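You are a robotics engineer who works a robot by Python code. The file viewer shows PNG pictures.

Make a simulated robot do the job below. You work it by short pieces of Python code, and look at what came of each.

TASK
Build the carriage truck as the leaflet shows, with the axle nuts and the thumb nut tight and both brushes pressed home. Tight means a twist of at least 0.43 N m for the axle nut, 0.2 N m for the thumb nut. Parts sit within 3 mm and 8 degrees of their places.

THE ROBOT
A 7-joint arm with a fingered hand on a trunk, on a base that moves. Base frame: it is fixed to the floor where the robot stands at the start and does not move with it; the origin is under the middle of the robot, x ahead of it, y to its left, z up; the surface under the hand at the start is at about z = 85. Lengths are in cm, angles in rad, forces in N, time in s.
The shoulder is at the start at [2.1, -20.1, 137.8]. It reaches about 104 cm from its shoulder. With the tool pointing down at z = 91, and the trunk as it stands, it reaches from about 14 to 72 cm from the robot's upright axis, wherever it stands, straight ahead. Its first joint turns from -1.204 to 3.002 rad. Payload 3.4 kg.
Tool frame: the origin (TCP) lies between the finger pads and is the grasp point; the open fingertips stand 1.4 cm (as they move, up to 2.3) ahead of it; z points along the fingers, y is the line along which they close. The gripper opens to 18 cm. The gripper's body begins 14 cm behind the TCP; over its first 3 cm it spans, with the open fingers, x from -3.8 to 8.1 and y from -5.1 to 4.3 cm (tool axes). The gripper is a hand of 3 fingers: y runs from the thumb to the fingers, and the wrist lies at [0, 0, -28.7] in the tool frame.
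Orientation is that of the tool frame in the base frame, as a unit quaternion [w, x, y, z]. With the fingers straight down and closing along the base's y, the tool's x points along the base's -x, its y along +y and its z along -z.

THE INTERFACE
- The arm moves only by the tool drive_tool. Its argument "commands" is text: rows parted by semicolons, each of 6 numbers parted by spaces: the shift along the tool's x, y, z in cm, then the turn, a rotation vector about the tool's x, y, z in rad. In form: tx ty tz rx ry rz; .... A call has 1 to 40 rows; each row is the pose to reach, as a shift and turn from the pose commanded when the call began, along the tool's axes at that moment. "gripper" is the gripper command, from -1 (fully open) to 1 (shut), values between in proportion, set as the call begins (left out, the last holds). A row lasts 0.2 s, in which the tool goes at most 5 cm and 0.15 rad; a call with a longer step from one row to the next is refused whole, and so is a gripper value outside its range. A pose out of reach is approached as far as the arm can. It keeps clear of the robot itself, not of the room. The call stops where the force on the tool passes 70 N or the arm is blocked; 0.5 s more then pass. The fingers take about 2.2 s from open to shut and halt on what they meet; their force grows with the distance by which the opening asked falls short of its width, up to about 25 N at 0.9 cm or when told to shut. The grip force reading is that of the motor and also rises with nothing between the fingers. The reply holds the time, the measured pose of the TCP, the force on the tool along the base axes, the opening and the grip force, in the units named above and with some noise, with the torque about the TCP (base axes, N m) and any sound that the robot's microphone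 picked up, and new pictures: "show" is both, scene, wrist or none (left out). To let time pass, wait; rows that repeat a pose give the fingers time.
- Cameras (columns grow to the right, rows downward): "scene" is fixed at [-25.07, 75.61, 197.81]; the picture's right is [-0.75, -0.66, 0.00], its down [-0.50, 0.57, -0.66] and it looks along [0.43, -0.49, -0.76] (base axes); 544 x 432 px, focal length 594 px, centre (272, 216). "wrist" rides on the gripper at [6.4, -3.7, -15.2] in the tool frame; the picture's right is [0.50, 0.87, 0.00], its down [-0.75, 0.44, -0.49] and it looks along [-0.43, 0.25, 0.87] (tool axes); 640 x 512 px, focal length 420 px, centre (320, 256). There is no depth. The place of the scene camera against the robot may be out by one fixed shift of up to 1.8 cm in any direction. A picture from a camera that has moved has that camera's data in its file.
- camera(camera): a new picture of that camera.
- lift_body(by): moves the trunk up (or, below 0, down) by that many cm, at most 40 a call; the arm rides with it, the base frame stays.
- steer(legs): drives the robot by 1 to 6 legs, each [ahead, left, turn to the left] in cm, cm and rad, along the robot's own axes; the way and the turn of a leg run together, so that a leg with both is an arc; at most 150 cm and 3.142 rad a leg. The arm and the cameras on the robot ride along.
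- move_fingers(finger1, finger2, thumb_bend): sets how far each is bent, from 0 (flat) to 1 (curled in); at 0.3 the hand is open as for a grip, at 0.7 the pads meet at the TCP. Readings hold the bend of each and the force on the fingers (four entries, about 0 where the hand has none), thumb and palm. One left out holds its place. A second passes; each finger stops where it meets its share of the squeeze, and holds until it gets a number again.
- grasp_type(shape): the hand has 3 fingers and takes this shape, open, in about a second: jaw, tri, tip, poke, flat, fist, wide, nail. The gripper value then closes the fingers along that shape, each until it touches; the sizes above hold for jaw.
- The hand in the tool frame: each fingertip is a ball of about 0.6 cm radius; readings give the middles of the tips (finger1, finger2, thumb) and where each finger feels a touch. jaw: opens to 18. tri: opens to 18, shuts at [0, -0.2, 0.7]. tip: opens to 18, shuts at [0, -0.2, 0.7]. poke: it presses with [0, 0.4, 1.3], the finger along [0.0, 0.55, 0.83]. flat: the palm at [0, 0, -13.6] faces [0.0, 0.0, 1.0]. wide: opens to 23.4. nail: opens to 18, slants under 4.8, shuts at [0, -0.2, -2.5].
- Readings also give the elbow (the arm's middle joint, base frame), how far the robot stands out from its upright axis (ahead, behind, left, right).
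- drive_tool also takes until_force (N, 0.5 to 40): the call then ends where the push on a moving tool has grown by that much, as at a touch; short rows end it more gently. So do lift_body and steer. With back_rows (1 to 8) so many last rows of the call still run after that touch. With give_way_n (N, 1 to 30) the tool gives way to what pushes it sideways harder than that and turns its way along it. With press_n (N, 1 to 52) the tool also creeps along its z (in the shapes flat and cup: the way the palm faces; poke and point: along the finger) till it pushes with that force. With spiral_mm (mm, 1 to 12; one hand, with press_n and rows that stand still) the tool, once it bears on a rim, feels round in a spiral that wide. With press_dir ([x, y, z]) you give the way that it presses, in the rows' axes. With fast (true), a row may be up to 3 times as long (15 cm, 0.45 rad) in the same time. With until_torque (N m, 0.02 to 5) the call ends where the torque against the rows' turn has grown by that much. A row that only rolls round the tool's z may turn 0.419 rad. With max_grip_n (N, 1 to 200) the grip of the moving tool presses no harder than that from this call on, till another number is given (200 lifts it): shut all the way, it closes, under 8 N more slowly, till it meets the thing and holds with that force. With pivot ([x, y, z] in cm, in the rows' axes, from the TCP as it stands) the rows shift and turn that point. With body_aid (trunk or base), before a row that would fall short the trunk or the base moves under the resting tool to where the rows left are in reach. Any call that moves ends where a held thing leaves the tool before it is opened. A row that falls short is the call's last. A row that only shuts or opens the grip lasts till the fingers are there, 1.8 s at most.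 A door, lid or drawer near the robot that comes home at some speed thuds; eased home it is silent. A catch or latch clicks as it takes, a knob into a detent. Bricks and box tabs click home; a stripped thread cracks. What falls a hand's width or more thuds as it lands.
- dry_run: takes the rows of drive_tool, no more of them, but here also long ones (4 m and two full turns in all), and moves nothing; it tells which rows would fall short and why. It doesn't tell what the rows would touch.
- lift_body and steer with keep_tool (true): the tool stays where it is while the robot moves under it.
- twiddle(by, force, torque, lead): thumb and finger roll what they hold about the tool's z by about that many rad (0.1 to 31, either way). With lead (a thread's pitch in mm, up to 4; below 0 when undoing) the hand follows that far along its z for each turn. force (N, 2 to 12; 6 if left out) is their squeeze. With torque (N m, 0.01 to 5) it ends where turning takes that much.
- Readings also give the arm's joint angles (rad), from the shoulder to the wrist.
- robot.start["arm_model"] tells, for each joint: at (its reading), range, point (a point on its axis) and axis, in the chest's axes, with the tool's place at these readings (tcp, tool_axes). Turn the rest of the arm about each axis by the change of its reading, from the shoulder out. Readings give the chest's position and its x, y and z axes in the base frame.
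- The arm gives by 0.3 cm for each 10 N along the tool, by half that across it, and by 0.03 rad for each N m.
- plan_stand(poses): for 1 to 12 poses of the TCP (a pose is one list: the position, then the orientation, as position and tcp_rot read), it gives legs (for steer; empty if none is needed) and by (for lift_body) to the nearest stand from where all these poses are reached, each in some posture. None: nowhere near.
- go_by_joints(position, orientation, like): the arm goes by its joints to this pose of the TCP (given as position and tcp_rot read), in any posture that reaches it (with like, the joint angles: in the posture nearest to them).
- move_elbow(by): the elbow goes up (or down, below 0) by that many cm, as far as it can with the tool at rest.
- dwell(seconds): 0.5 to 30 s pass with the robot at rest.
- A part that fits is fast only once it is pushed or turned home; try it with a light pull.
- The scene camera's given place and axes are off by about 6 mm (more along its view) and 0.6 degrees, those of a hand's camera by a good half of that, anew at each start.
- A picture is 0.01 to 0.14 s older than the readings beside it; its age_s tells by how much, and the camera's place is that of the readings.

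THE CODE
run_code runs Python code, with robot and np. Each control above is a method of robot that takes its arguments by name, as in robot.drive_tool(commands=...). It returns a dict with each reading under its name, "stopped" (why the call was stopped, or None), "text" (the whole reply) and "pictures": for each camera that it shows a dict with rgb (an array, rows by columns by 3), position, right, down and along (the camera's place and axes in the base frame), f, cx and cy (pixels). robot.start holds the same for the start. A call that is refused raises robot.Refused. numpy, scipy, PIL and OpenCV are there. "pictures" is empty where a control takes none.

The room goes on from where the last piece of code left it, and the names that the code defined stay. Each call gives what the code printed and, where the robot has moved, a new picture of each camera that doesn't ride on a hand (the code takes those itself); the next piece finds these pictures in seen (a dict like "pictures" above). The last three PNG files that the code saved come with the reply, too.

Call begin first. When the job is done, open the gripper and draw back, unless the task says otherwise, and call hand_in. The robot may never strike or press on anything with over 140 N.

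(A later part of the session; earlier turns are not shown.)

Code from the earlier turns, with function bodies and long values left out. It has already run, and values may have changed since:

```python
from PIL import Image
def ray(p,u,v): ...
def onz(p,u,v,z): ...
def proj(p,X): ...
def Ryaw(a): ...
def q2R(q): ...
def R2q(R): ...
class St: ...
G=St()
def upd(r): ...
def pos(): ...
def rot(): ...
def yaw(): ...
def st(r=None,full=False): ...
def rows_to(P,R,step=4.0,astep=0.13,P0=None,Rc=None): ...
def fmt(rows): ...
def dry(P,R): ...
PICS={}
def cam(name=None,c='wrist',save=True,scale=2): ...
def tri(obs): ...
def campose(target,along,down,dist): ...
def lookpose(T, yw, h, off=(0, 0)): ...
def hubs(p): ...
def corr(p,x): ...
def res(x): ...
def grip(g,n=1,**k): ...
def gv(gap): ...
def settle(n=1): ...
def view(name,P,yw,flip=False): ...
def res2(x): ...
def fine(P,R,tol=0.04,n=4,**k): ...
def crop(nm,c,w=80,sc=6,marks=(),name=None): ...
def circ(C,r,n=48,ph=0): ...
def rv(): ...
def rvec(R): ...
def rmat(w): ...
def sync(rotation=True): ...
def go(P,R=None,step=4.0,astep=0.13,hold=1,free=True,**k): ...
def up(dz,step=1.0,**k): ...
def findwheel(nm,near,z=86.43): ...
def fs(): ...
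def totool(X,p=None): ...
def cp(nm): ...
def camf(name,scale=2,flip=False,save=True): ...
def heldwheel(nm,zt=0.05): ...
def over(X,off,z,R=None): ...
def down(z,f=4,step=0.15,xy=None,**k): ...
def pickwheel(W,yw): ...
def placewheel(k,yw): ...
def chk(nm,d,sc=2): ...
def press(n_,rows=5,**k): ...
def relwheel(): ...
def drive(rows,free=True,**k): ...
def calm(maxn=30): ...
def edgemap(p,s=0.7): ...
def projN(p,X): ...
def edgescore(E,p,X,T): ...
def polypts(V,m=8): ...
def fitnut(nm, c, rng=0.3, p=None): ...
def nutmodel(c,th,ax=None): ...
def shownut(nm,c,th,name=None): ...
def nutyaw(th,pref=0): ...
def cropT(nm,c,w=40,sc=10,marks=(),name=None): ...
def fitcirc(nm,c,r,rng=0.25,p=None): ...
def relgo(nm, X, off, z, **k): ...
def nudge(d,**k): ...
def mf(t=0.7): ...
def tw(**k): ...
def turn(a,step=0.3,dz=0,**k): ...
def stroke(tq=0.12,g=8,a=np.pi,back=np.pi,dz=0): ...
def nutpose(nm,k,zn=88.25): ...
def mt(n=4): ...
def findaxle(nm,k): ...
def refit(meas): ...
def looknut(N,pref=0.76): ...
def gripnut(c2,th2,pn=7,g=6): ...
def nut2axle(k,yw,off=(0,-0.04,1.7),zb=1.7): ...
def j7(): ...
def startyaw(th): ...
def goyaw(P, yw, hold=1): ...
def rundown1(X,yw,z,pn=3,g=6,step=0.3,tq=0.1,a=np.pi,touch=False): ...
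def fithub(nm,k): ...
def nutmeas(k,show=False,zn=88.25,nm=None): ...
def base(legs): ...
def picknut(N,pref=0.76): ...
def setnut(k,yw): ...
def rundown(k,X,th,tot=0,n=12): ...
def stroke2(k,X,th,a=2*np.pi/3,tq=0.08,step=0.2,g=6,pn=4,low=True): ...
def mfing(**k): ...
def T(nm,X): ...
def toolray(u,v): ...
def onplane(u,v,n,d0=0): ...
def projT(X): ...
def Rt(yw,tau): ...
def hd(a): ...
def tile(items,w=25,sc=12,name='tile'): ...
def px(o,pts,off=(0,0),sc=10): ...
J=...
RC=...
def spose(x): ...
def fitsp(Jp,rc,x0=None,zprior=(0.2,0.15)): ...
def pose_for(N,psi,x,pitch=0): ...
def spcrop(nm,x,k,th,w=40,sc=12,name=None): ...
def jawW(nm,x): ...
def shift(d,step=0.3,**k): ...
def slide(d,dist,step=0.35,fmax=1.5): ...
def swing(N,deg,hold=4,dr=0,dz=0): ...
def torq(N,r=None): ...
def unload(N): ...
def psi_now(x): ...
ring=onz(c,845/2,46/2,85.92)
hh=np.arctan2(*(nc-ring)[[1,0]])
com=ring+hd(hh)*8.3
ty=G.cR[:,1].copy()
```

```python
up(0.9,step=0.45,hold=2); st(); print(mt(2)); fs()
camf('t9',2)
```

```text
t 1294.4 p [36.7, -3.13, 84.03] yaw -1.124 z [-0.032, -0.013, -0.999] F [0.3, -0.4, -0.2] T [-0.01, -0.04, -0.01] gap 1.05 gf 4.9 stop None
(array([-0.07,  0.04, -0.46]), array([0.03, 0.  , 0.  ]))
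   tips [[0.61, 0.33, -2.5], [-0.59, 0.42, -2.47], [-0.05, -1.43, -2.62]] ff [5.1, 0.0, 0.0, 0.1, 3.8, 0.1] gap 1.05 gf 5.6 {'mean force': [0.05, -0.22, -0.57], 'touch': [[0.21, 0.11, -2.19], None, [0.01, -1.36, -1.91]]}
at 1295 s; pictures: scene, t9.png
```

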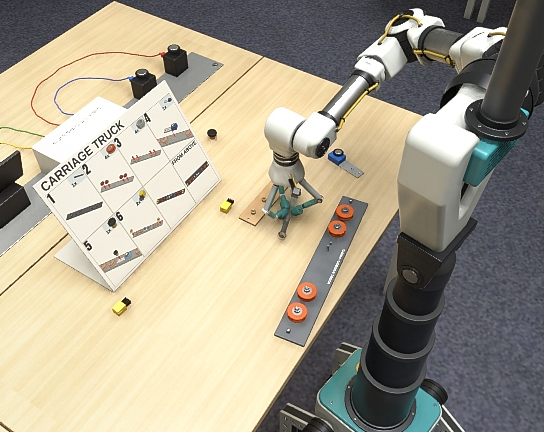

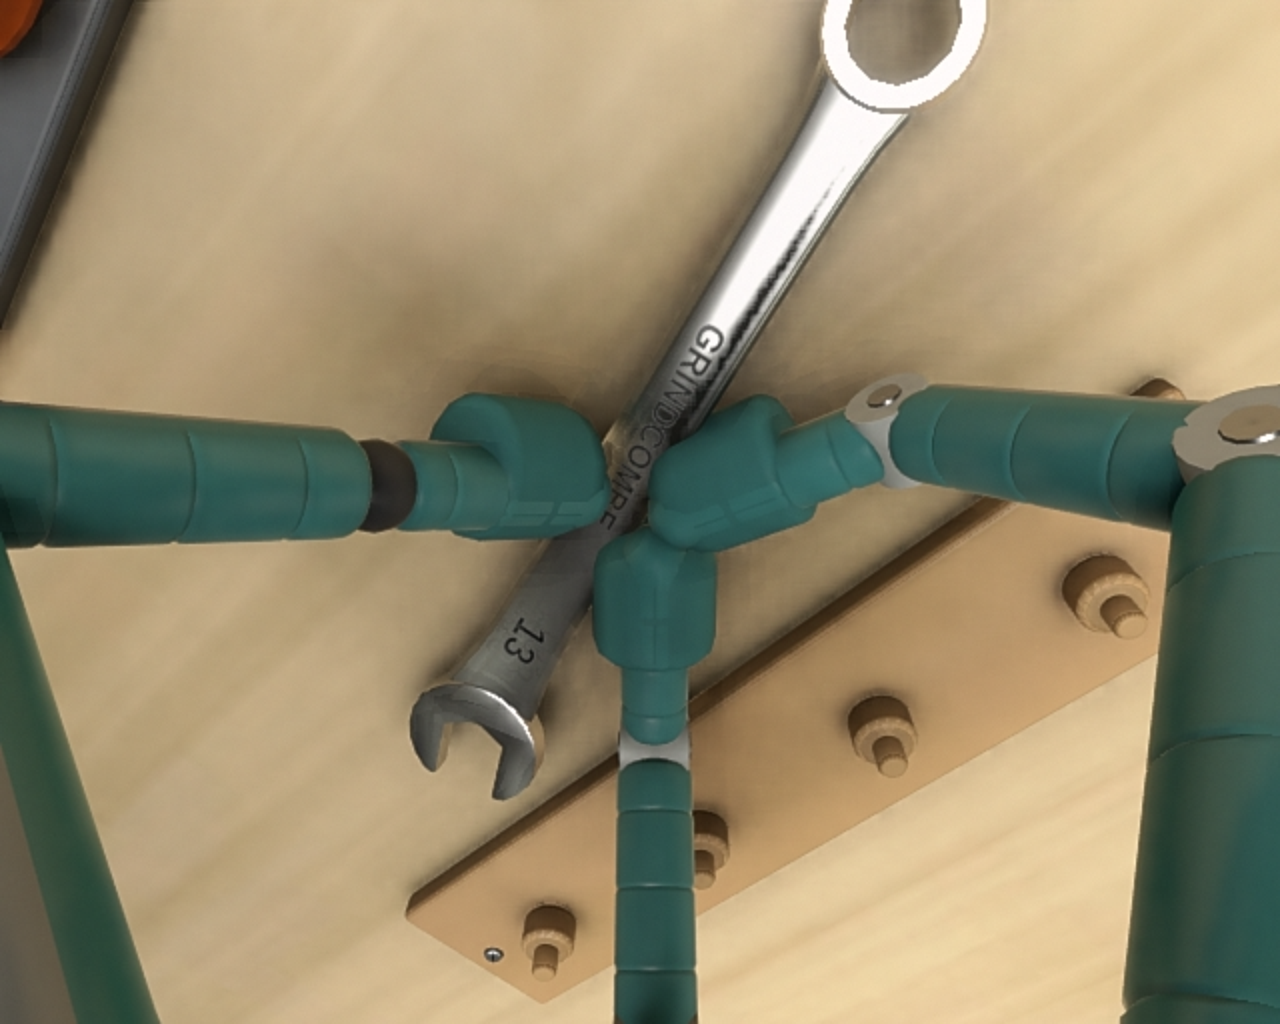

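```python
up(0.6,step=0.3,hold=2); st(); print(mt(4)); fs()
camf('t10',2)
```

```text
t 1296.2 p [36.78, -3.18, 84.67] yaw -1.124 z [-0.032, -0.013, -0.999] F [1.1, -0.3, -0.3] T [-0.02, -0.01, -0.01] gap 1.05 gf 5.3 stop None
(array([ 0.12, -0.01, -0.73]), array([-0.02,  0.  , -0.01]))
   tips [[0.61, 0.33, -2.5], [-0.59, 0.42, -2.47], [-0.05, -1.43, -2.62]] ff [5.1, 0.0, 0.1, 0.0, 3.8, 0.0] gap 1.05 gf 4.9 {'mean force': [0.01, -0.12, -0.88], 'touch': [[0.17, 0.14, -2.11], None, [-0.02, -1.42, -1.85]]}
at 1298 s; pictures: scene, t10.png
```

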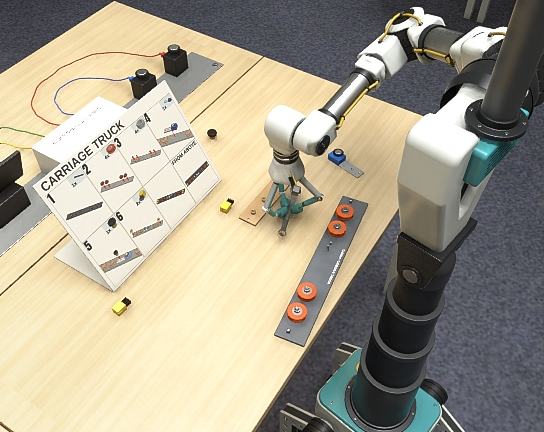

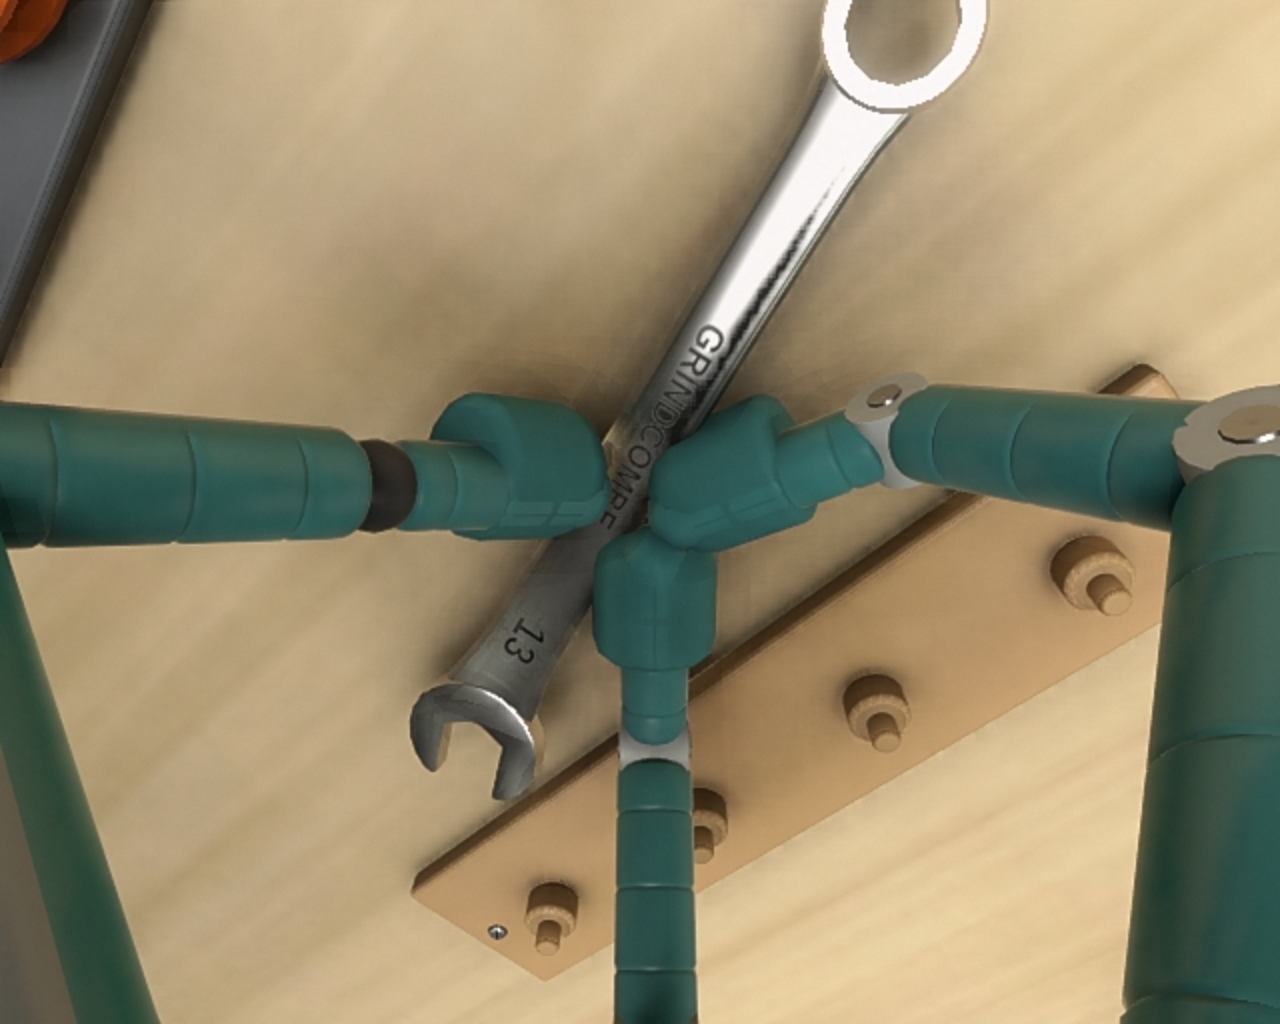

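```python
J['t10']=np.array([[433,771],[440,718],[478,721],[507,745],[494,798]])/2; RC['t10']=np.array([903,27])/2
xn=fitsp(J['t10'],RC['t10'],[8.3,-0.5,-2.6,np.pi,0,0.3],zprior=(-2.4,0.2))
up(3.0,step=0.4); fs()
# stand: bar A centre and bar B centre
c=cp('s8')
for n,(u,v) in dict(A1=(444,497),A2=(424,537),A3=(603,637),B1=(347,697),B2=(327,727),B3=(488,817),B4=(505,787)).items(): print(n,np.round(onz(c,u/2,v/2,86.3),2))
```

```text
ring [ 8.28 -0.82 -2.02] head,droop,roll [178.9  -1.7  17.8] sd [0.1 0.5 0.9] nutc [-6.67 -0.5  -2.37] res [ 0.2  0.5  2.3  1.4 -0.8 -0.4 -1.2 -0.3 -0.7 -1.   0.1 -0.1  0.8]
   tips [[0.61, 0.33, -2.5], [-0.59, 0.42, -2.47], [-0.05, -1.43, -2.62]] ff [5.0, 0.0, 0.0, 0.1, 3.9, 0.0] gap 1.05 gf 4.8 {'touch': [[0.21, 0.19, -2.2], None, [0.03, -1.33, -1.89]]}
A1 [ 47.7  -24.98  86.3 ]
A2 [ 47.89 -26.18  86.3 ]
A3 [ 52.62 -25.31  86.3 ]
B1 [ 48.84 -31.68  86.3 ]
B2 [ 48.93 -32.99  86.3 ]
B3 [ 53.85 -32.19  86.3 ]
B4 [ 53.57 -30.94  86.3 ]
at 1300 s; pictures: scene
```

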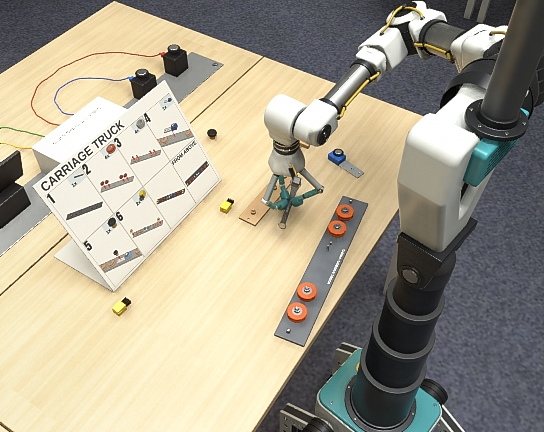

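```python
sa=np.radians(-80.4); Ac=np.array([50.15,-25.15,86.3]); gp=Ac+hd(sa)*2.8
Rg=Rt(sa-np.radians(1.1),0.17); hT=np.array([0,-0.65,-1.85])
P=np.r_[gp[:2],89.7]-Rg@hT
go(P,Rg,step=0.9,astep=0.03); st(); fs()
go(P-[0,0,2.0],Rg,step=0.4,hold=2); settle(); st(); fs()
camf('t11',2)
```

```text
t 1307.0 p [50.82, -27.91, 87.89] yaw -1.424 z [-0.169, -0.025, -0.985] F [-0.8, 0.3, -1.5] T [-0.01, 0.02, -0.01] gap 1.04 gf 5.0 stop None
   tips [[0.61, 0.33, -2.5], [-0.59, 0.42, -2.47], [-0.05, -1.43, -2.62]] ff [5.1, 4.6, 0.1, 0.0, 3.7, 0.0] gap 1.04 gf 5.0 {'touch': [[0.19, 0.09, -2.23], [-0.17, 0.24, -2.17], [0.03, -1.36, -1.89]]}
t 1309.1 p [50.94, -27.93, 85.82] yaw -1.424 z [-0.168, -0.026, -0.985] F [0.0, -0.7, -1.1] T [0.01, 0.03, -0.01] gap 1.04 gf 4.6 stop None
   tips [[0.61, 0.33, -2.5], [-0.59, 0.42, -2.47], [-0.05, -1.43, -2.62]] ff [5.1, 4.6, 0.1, 0.1, 3.6, 0.0] gap 1.04 gf 4.6 {'mean force': [0.36, 0.41, -0.89], 'touch': [[0.12, 0.04, -2.22], [-0.2, 0.19, -2.25], [0.05, -1.37, -1.97]]}
at 1309 s; pictures: scene, t11.png
```

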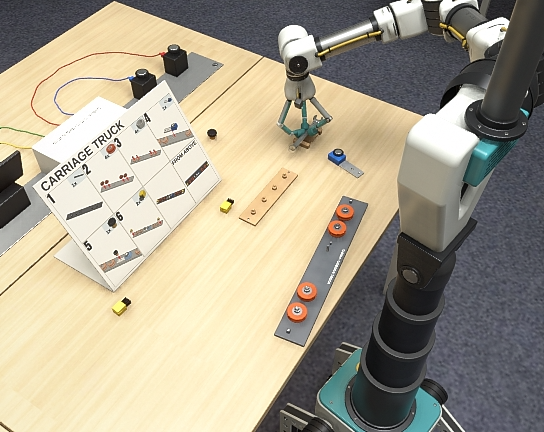

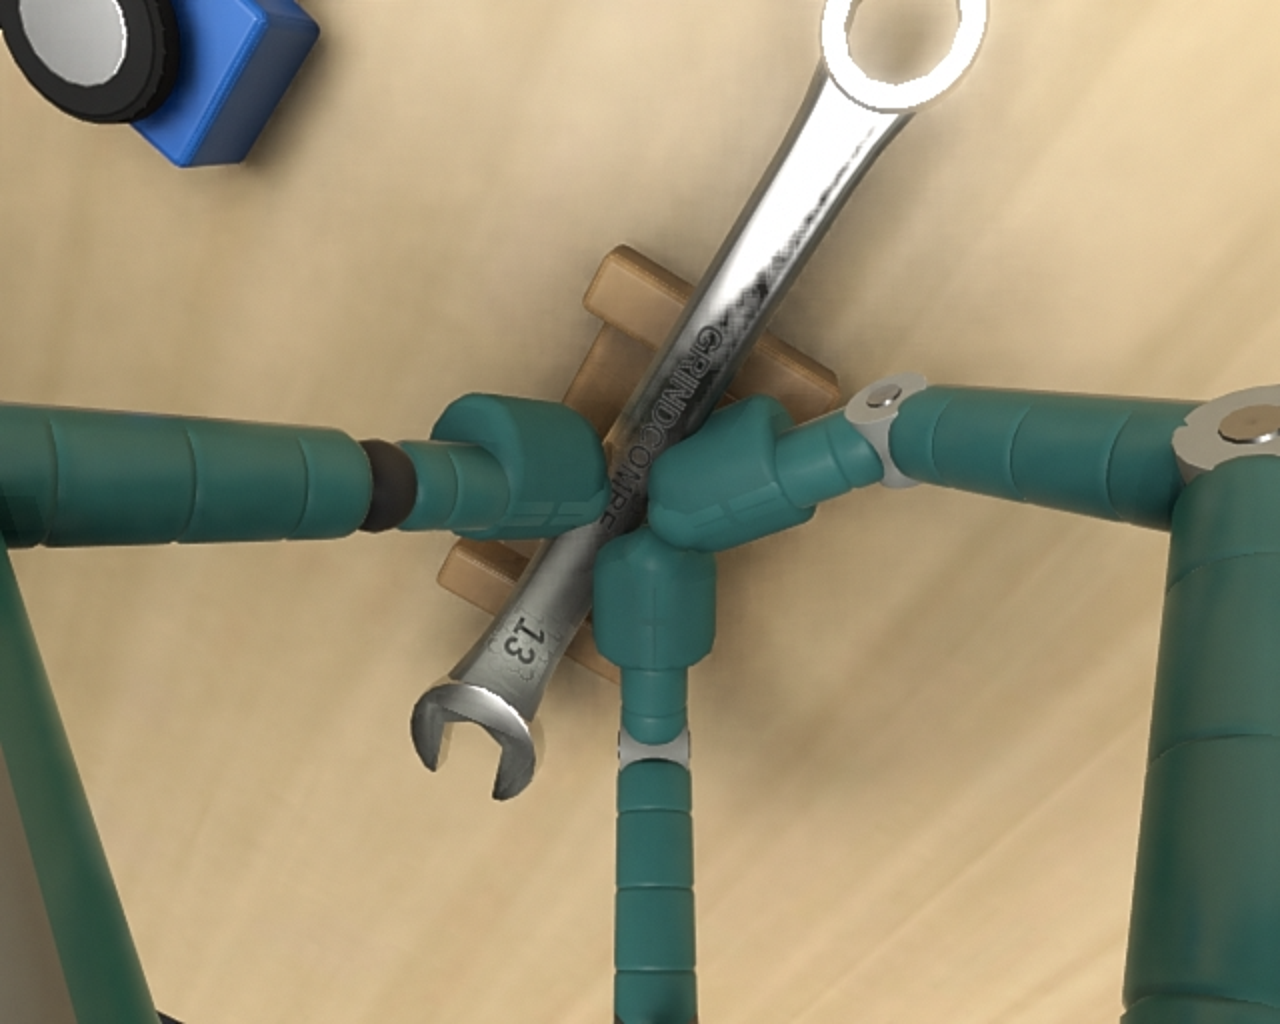

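```python
shift([0,0,-0.7],step=0.25,hold=2); print(pos(),mf())
for i in range(8):
    r=shift([0,0,-0.1],hold=3); F=np.array(r['mean force']); print(pos(),F)
    if F[2]>0.3: break
fs()
grip(gv(2.6),4); fs(); print(mf())
camf('t12',2)
```

```text
[ 50.82 -27.76  84.99] [-0.27  0.23 -0.76]
[ 50.81 -27.77  85.  ] [-0.3   0.05 -0.64]
[ 50.96 -27.85  84.79] [-0.07 -0.13 -0.91]
[ 50.81 -27.84  84.86] [ 0.14  0.16 -0.67]
[ 50.73 -27.89  84.69] [-0.01 -0.36 -0.48]
[ 50.78 -27.89  84.64] [0.23 0.12 0.38]
   tips [[0.61, 0.33, -2.5], [-0.59, 0.42, -2.47], [-0.05, -1.43, -2.62]] ff [5.8, 4.7, 0.0, 0.0, 3.7, 0.0] gap 1.05 gf 5.2 {'mean force': [0.23, 0.12, 0.38], 'touch': [[0.23, 0.05, -2.22], [-0.24, 0.21, -2.22], [0.04, -1.43, -1.89]]}
   tips [[1.38, 0.93, -2.6], [-1.71, 1.06, -2.52], [0.02, -1.92, -2.44]] ff [4.2, 0.0, 0.0, 0.0, 0.0, 0.0] gap 2.52 gf 0.0 {'mean force': [-0.52, -2.0, 0.39], 'touch': [[2.45, 0.94, -1.97], None, None]}
[-0.75 -5.37  0.9 ]
at 1318 s; pictures: scene, t12.png
```

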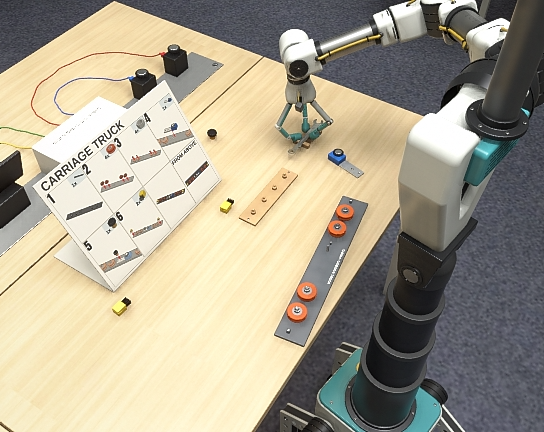

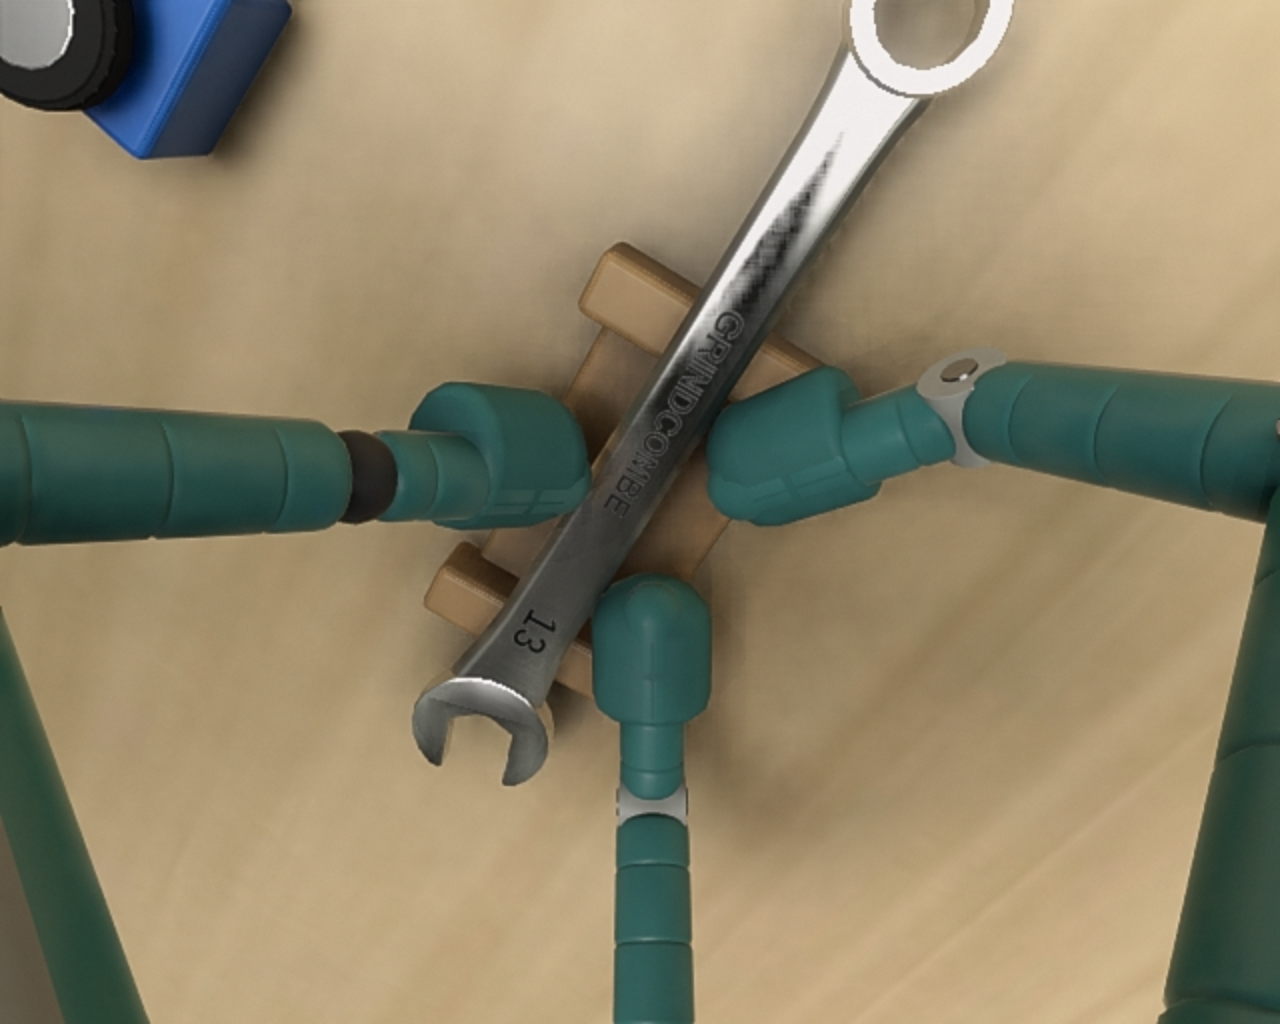

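```python
shift(hd(sa)*0.35,hold=1); fs(); up(2.2,step=0.4)
c=cp('t12'); ring=onz(c,928/2,17/2,87.05); tl=onz(c,441/2,765/2,87.0); tr=onz(c,504/2,784/2,87.0)
nc=(tl+tr)/2-hd(sa+np.radians(14.5))*1.0; hh=np.arctan2(*(nc-ring)[[1,0]]); print(ring,nc,np.degrees(hh))
go([ring[0],ring[1],86.0],hh+np.radians(30),step=1.0,astep=0.08,hold=2)
grip(gv(3.2),2); settle(); st(); fs()
camf('u1',2)
```

```text
tips [[1.82, 0.93, -2.51], [-1.71, 1.06, -2.52], [0.02, -1.92, -2.44]] ff [5.4, 0.0, 0.0, 0.0, 0.0, 0.0] gap 2.6 gf 0.1 {'touch': [[2.62, 1.09, -1.98], None, None]}
[ 49.32 -19.92  87.05] [ 51.7  -34.52  87.  ] -80.73662355854114
t 1323.7 p [49.3, -19.88, 85.94] yaw -0.887 z [0.003, 0.001, -1.0] F [0.7, 0.2, -0.2] T [0.02, 0.02, 0.02] gap 3.12 gf 0.0 stop None
   tips [[1.87, 1.12, -2.37], [-1.86, 1.15, -2.28], [-0.01, -2.17, -2.51]] ff [0.0, 0.0, 0.1, 0.1, 0.0, 0.0] gap 3.12 gf 0.0 {'mean force': [0.01, -0.33, 0.11]}
at 1324 s; pictures: scene, u1.png
```

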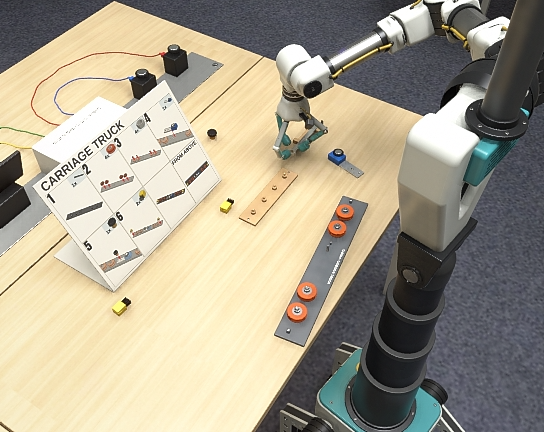

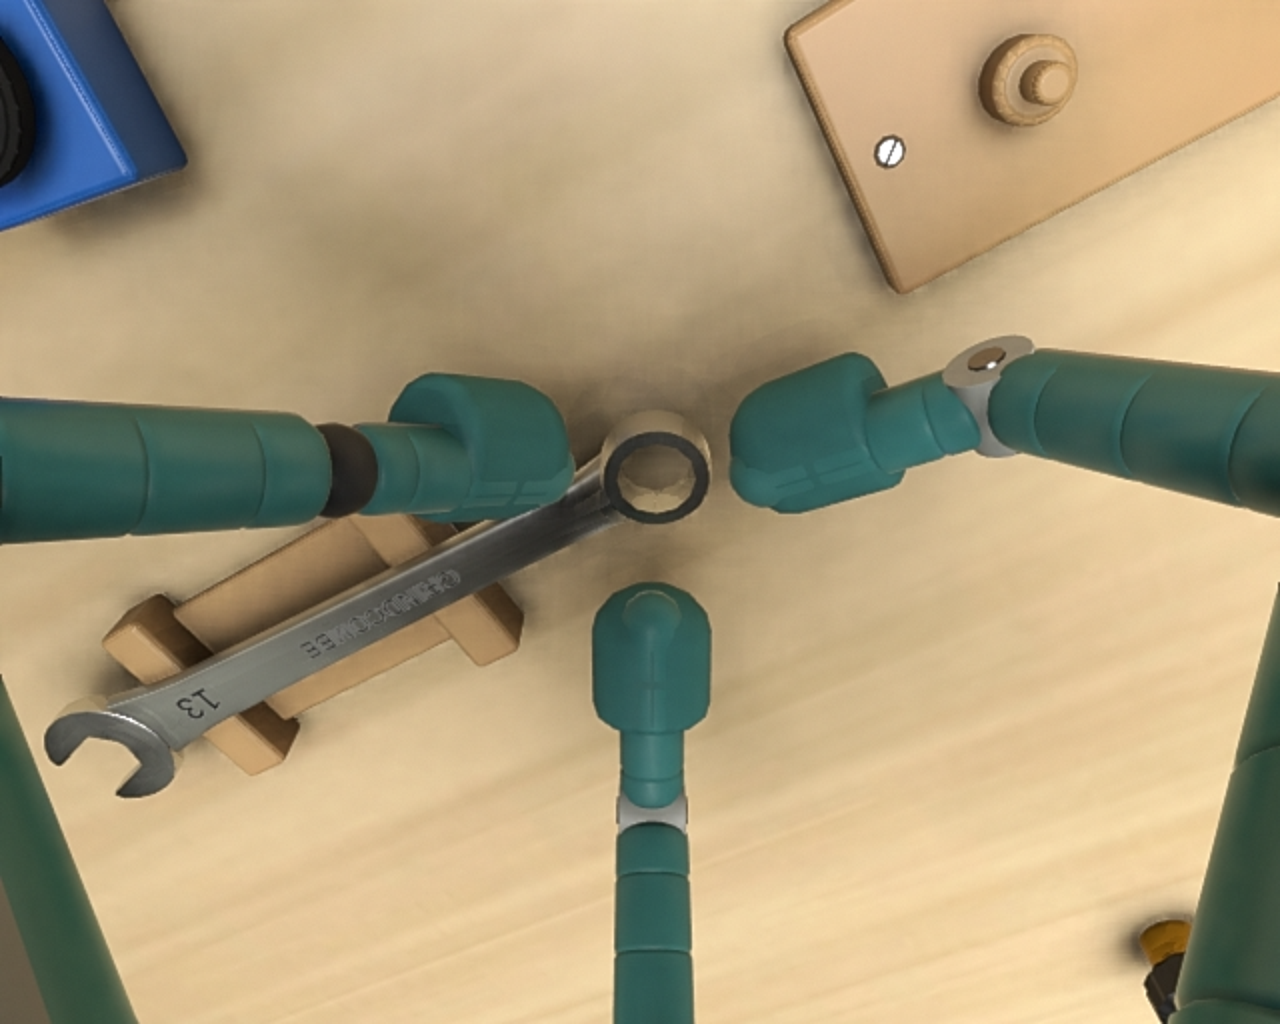

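```python
X=onz(cp('u1'),656/2,477/2,87.05); print(X,tri([(cp('u1'),656/2,477/2),(cp('t12'),928/2,17/2)]))
grip(gv(2.8),2); fs()
turn(0.05); 
camf('u2',2,save=False)
relgo('u2',X,[0,0,0],84.08,step=0.3,hold=2,until_force=3); settle(); st(); fs()
camf('u3',2,save=False)
grip(gv(0.8),5,max_grip_n=6); fs(); settle(); fs(); st()
camf('u4',2)
tile([('u3',(326,262)),('u4',(326,262))],w=50,sc=6)
```

```text
[ 49.11 -19.72  87.05] (array([ 49.36, -19.82,  86.52]), [0.02, 0.02])
   tips [[1.82, 1.01, -2.45], [-1.69, 1.02, -2.46], [0.04, -2.02, -2.49]] ff [0.0, 0.1, 0.0, 0.0, 0.1, 0.0] gap 2.79 gf 0.0 {'mean force': [0.04, 0.09, 0.0]}
t 1327.5 p [48.93, -19.63, 84.03] yaw -0.938 z [0.001, 0.002, -1.0] F [-0.1, -0.2, -0.5] T [0.02, -0.02, -0.01] gap 2.8 gf 0.0 stop None
   tips [[1.82, 1.01, -2.45], [-1.81, 1.04, -2.5], [0.04, -2.02, -2.49]] ff [0.0, 0.1, 0.0, 0.0, 0.0, 0.0] gap 2.8 gf 0.0 {'mean force': [0.03, 0.11, 0.02]}
   tips [[1.32, 0.76, -2.49], [-1.38, 0.83, -2.4], [0.0, -1.52, -2.46]] ff [3.6, 4.2, 0.0, 0.0, 3.9, 0.1] gap 1.8 gf 4.3 {'mean force': [0.13, 0.05, 0.1], 'touch': [[0.92, 0.49, -2.51], [-1.0, 0.6, -2.53], [-0.19, -1.08, -2.5]]}
   tips [[1.32, 0.76, -2.49], [-1.38, 0.83, -2.4], [0.0, -1.52, -2.46]] ff [3.6, 4.2, 0.0, 0.1, 3.8, 0.1] gap 1.8 gf 4.6 {'mean force': [-0.17, -0.12, -0.07], 'touch': [[0.92, 0.52, -2.45], [-1.05, 0.56, -2.5], [-0.06, -1.05, -2.5]]}
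t 1329.6 p [48.94, -19.64, 84.03] yaw -0.938 z [0.001, 0.002, -1.0] F [0.3, -0.7, -0.1] T [-0.01, 0.0, -0.01] gap 1.8 gf 4.6 stop None
u3 276 212 6
u4 276 212 6
at 1330 s; pictures: scene, u4.png, tile.png
```

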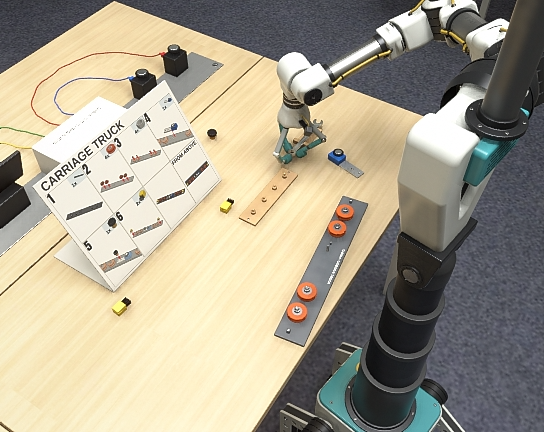

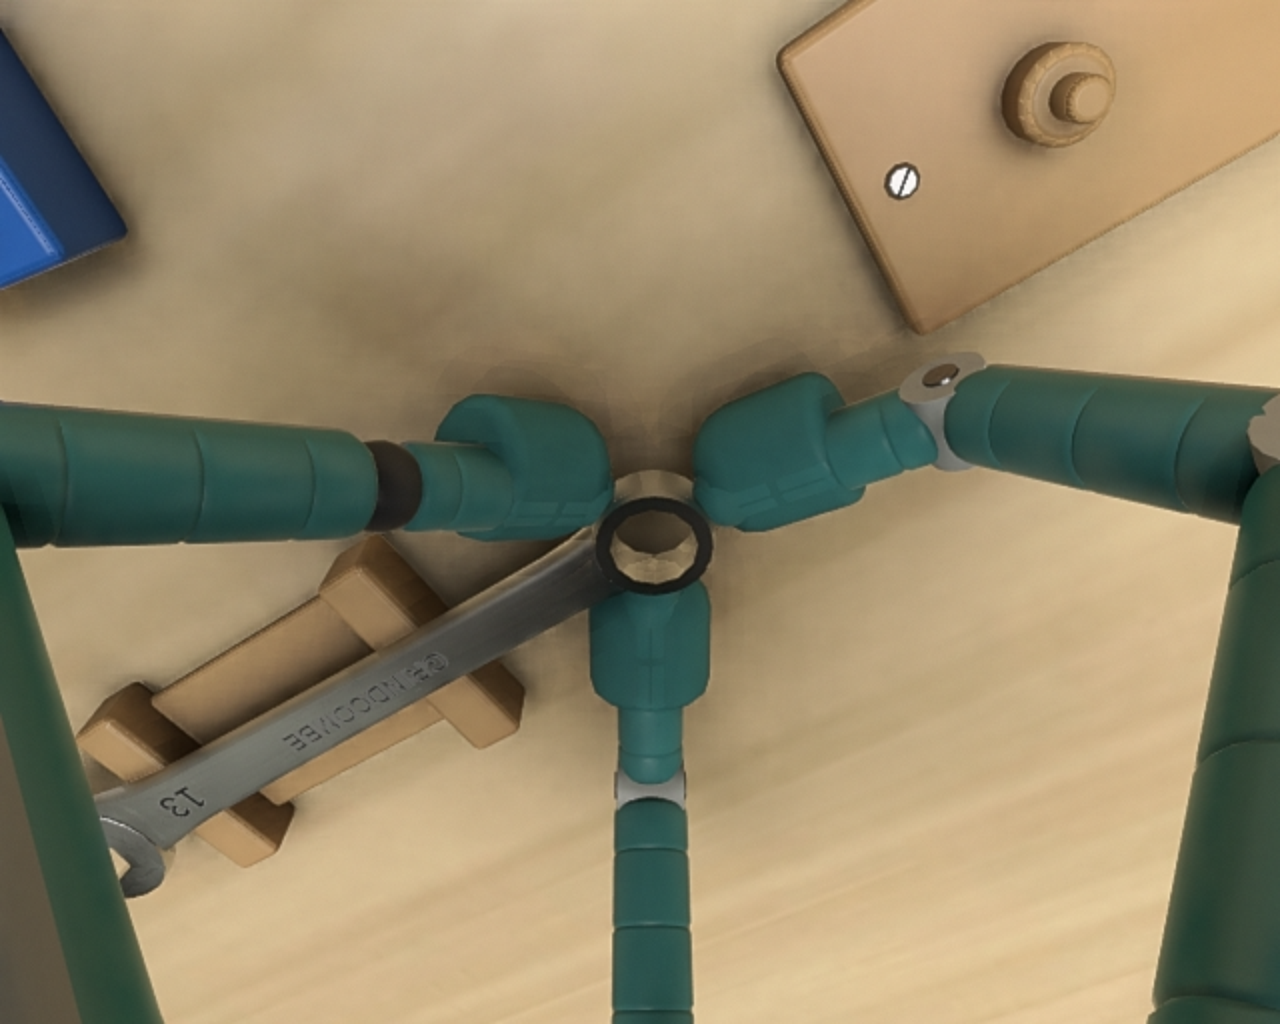

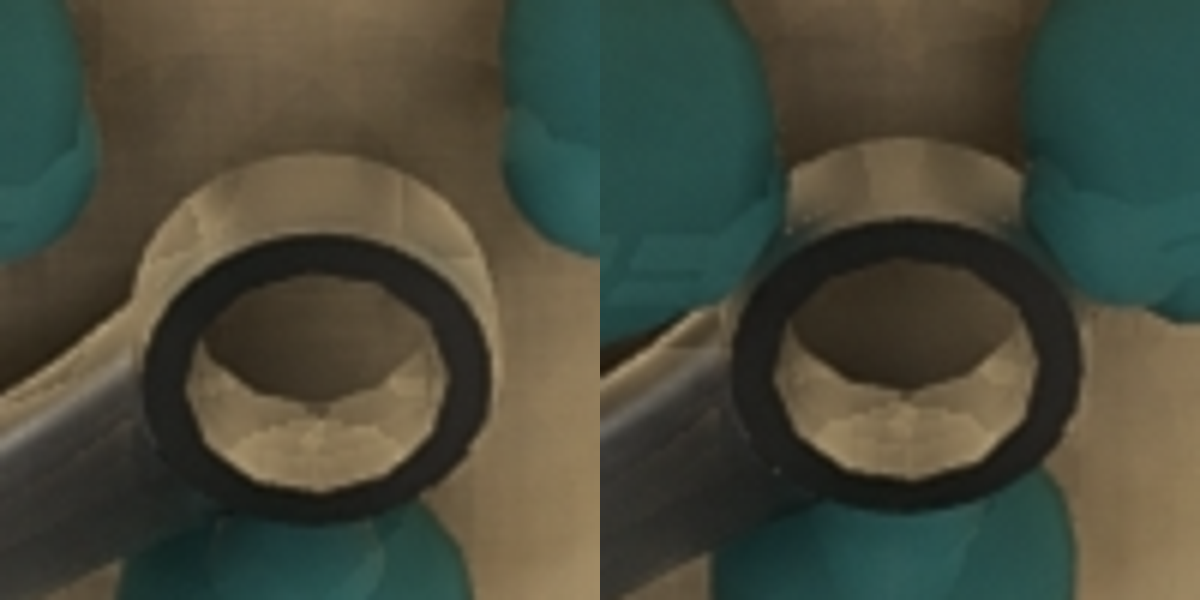

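```python
for z in (-3.3,-3.1,-2.9,-2.7): print(z,np.round(projT([-0.05,0.0,z]),1),'obs',(327,273.2))
grip(gv(0.8),4,max_grip_n=14); fs(); camf('u5',2,save=False)
for i in range(3):
    shift([0,0,0.5],hold=2); print(pos(),mt(1)); fs()
camf('u6',2)
Image.fromarray(np.vstack([PICS[n]['rgb'][230:470,20:380] for n in('u5','u6')])).resize((1080,1440),Image.BICUBIC).save('cmp.png')
```

```text
-3.3 [324.7 275.3] obs (327, 273.2)
-3.1 [324.7 272.2] obs (327, 273.2)
-2.9 [324.7 269.1] obs (327, 273.2)
-2.7 [324.6 266.1] obs (327, 273.2)
   tips [[1.19, 0.71, -2.61], [-1.23, 0.83, -2.59], [0.01, -1.39, -2.61]] ff [7.2, 8.5, 0.1, 0.0, 8.1, 0.1] gap 1.75 gf 9.8 {'mean force': [0.13, -0.11, -0.21], 'touch': [[0.96, 0.43, -2.61], [-0.9, 0.63, -2.61], [-0.07, -1.01, -2.59]]}
[ 49.   -19.7   84.42] (array([ 0.01,  0.29, -0.15]), array([-0.01,  0.04,  0.  ]))
   tips [[1.19, 0.71, -2.61], [-1.23, 0.83, -2.59], [0.01, -1.39, -2.61]] ff [7.0, 9.0, 0.0, 0.1, 8.5, 0.0] gap 1.75 gf 9.9 {'mean force': [0.01, 0.29, -0.15], 'touch': [[0.95, 0.35, -2.53], [-1.01, 0.58, -2.68], [-0.12, -0.97, -2.66]]}
[ 48.96 -19.64  85.01] (array([ 0.05,  0.06, -0.39]), array([0.  , 0.  , 0.01]))
   tips [[1.1, 0.68, -2.6], [-1.29, 0.69, -2.57], [-0.06, -1.44, -2.58]] ff [6.2, 9.4, 0.1, 0.0, 9.3, 0.0] gap 1.68 gf 9.9 {'mean force': [0.05, 0.06, -0.39], 'touch': [[0.96, 0.36, -2.63], [-1.02, 0.54, -2.6], [-0.09, -1.09, -2.59]]}
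[ 48.92 -19.73  85.54] (array([ 0.16,  0.01, -0.72]), array([0.02, 0.01, 0.02]))
   tips [[1.13, 0.59, -2.59], [-1.29, 0.69, -2.57], [-0.06, -1.44, -2.58]] ff [6.6, 8.8, 0.0, 0.0, 9.9, 0.1] gap 1.73 gf 9.7 {'mean force': [0.16, 0.01, -0.72], 'touch': [[0.88, 0.31, -2.61], [-1.09, 0.45, -2.58], [-0.14, -1.17, -2.47]]}
at 1335 s; pictures: scene, u6.png, cmp.png
```

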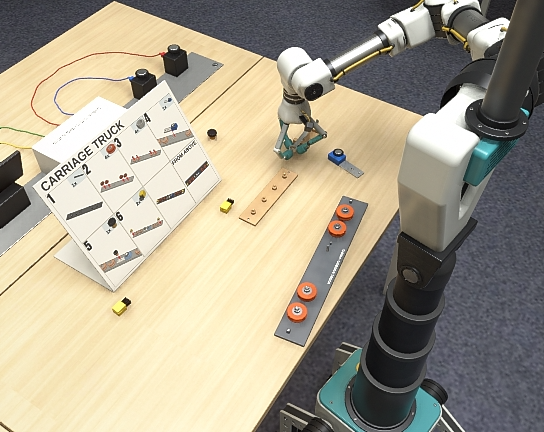

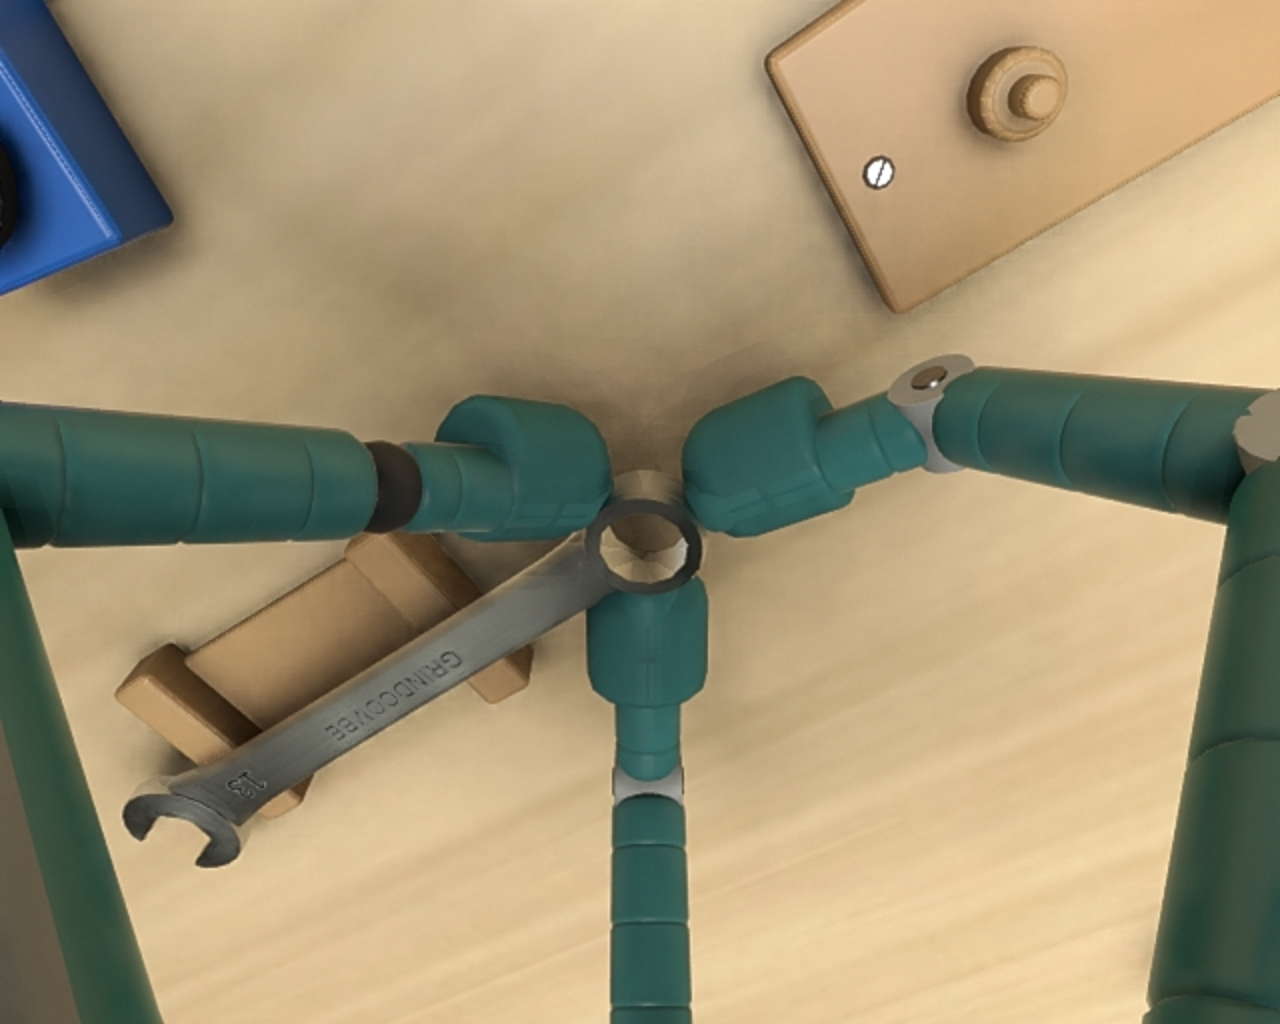

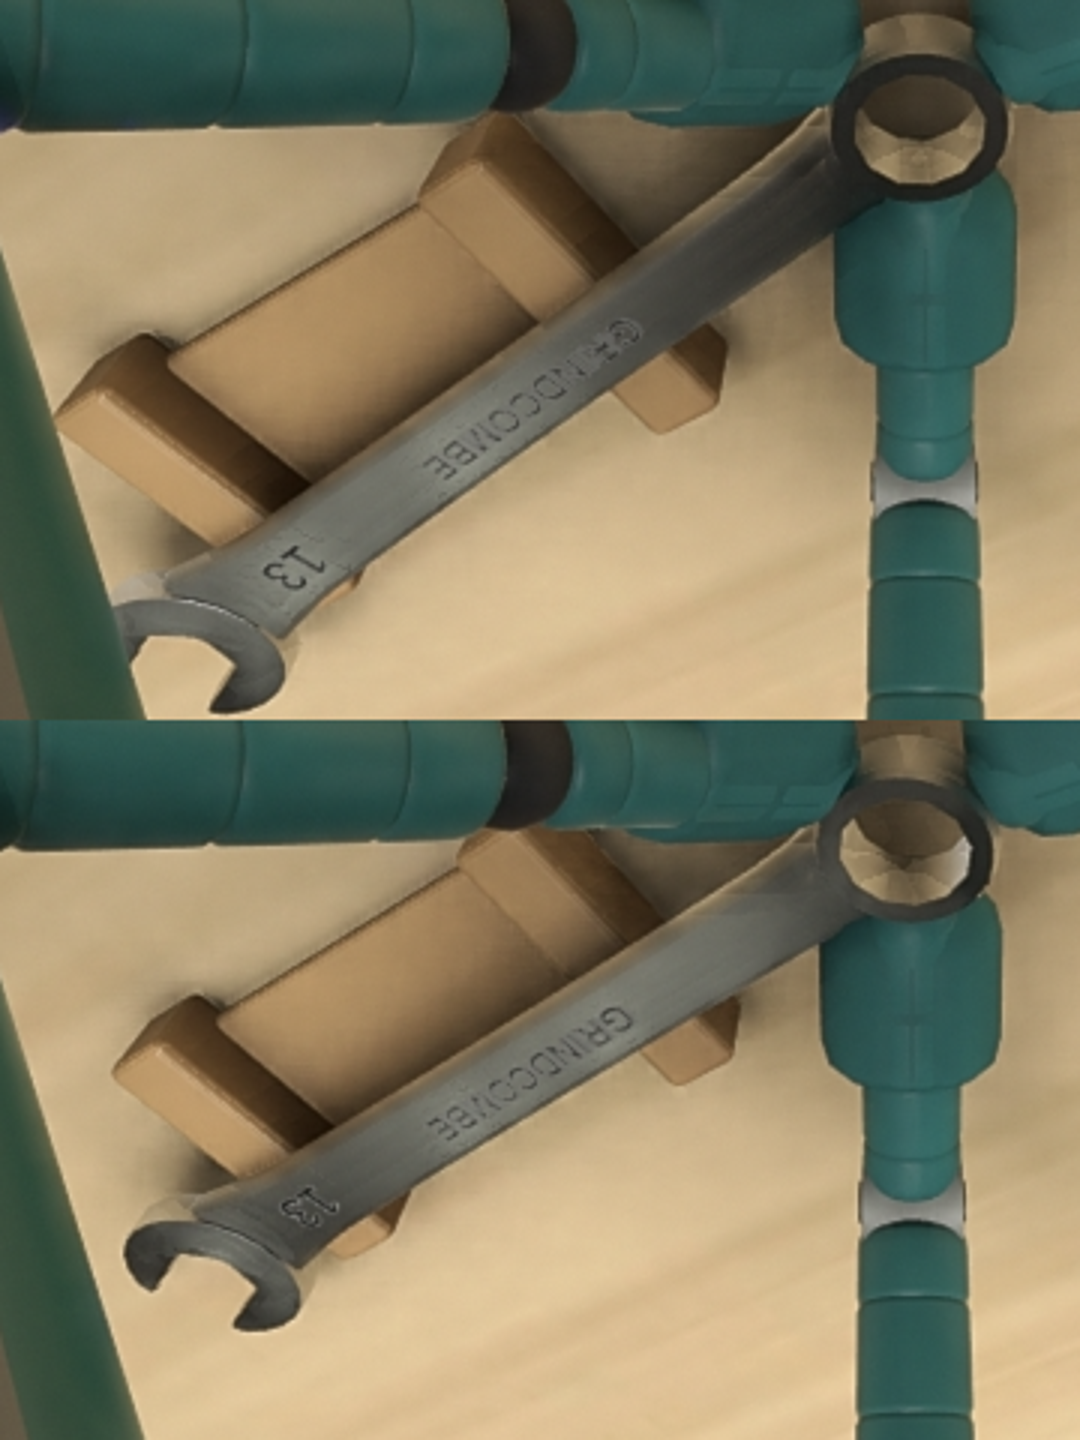

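```python
shift([0,0,-1.5],hold=2); st(); fs()
grip(1.0,5,max_grip_n=20); settle(); fs(); camf('u7',2,save=False)
for i in range(3):
    shift([0,0,0.8],hold=2); print(pos(),mt(1)); fs()
camf('u8',2)
Image.fromarray(np.vstack([PICS[n]['rgb'][230:470,20:380] for n in('u7','u8')])).resize((1080,1440),Image.BICUBIC).save('cmp.png')
```

```text
t 1336.6 p [48.87, -19.76, 83.99] yaw -0.938 z [-0.001, 0.003, -1.0] F [0.2, 0.1, -0.4] T [0.0, -0.01, -0.03] gap 1.7 gf 9.5 stop None
   tips [[1.23, 0.73, -2.5], [-1.29, 0.69, -2.57], [-0.03, -1.43, -2.57]] ff [5.7, 8.8, 0.1, 0.1, 10.0, 0.1] gap 1.7 gf 9.5 {'mean force': [0.06, 0.07, -0.34], 'touch': [[0.94, 0.4, -2.45], [-1.22, 0.44, -2.61], [-0.12, -1.09, -2.6]]}
   tips [[1.23, 0.62, -2.52], [-1.24, 0.75, -2.7], [-0.03, -1.43, -2.57]] ff [8.7, 12.6, 0.0, 0.1, 13.6, 0.0] gap 1.68 gf 14.7 {'mean force': [0.14, -0.04, -0.42], 'touch': [[0.92, 0.31, -2.44], [-1.06, 0.47, -2.65], [-0.05, -1.17, -2.64]]}
[ 48.82 -19.75  84.7 ] (array([ 0.17, -0.43, -0.48]), array([ 0.06,  0.02, -0.04]))
   tips [[1.29, 0.62, -2.62], [-1.24, 0.75, -2.7], [-0.03, -1.43, -2.57]] ff [9.3, 12.9, 0.0, 0.0, 14.2, 0.1] gap 1.68 gf 14.6 {'mean force': [0.17, -0.43, -0.48], 'touch': [[0.91, 0.23, -2.5], [-0.94, 0.51, -2.69], [-0.14, -1.13, -2.56]]}
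[ 49.04 -19.66  85.65] (array([-0.05,  0.18, -0.76]), array([0.05, 0.03, 0.01]))
   tips [[1.12, 0.61, -2.58], [-1.29, 0.62, -2.63], [-0.03, -1.43, -2.57]] ff [9.1, 13.3, 0.0, 0.0, 14.9, 0.0] gap 1.71 gf 14.2 {'mean force': [-0.05, 0.18, -0.76], 'touch': [[0.97, 0.27, -2.57], [-1.09, 0.42, -2.63], [-0.08, -1.05, -2.58]]}
[ 49.05 -19.67  86.44] (array([ 0.46, -1.31, -1.34]), array([ 0.11,  0.03, -0.05]))
   tips [[1.1, 0.62, -2.58], [-1.29, 0.62, -2.63], [-0.03, -1.43, -2.57]] ff [8.7, 15.9, 0.0, 0.0, 16.5, 0.0] gap 1.7 gf 18.8 {'mean force': [0.46, -1.31, -1.34], 'touch': [[0.76, 0.36, -2.59], [-1.07, 0.36, -2.62], [-0.1, -1.06, -2.61]]}
at 1344 s; pictures: scene, u8.png, cmp.png
```

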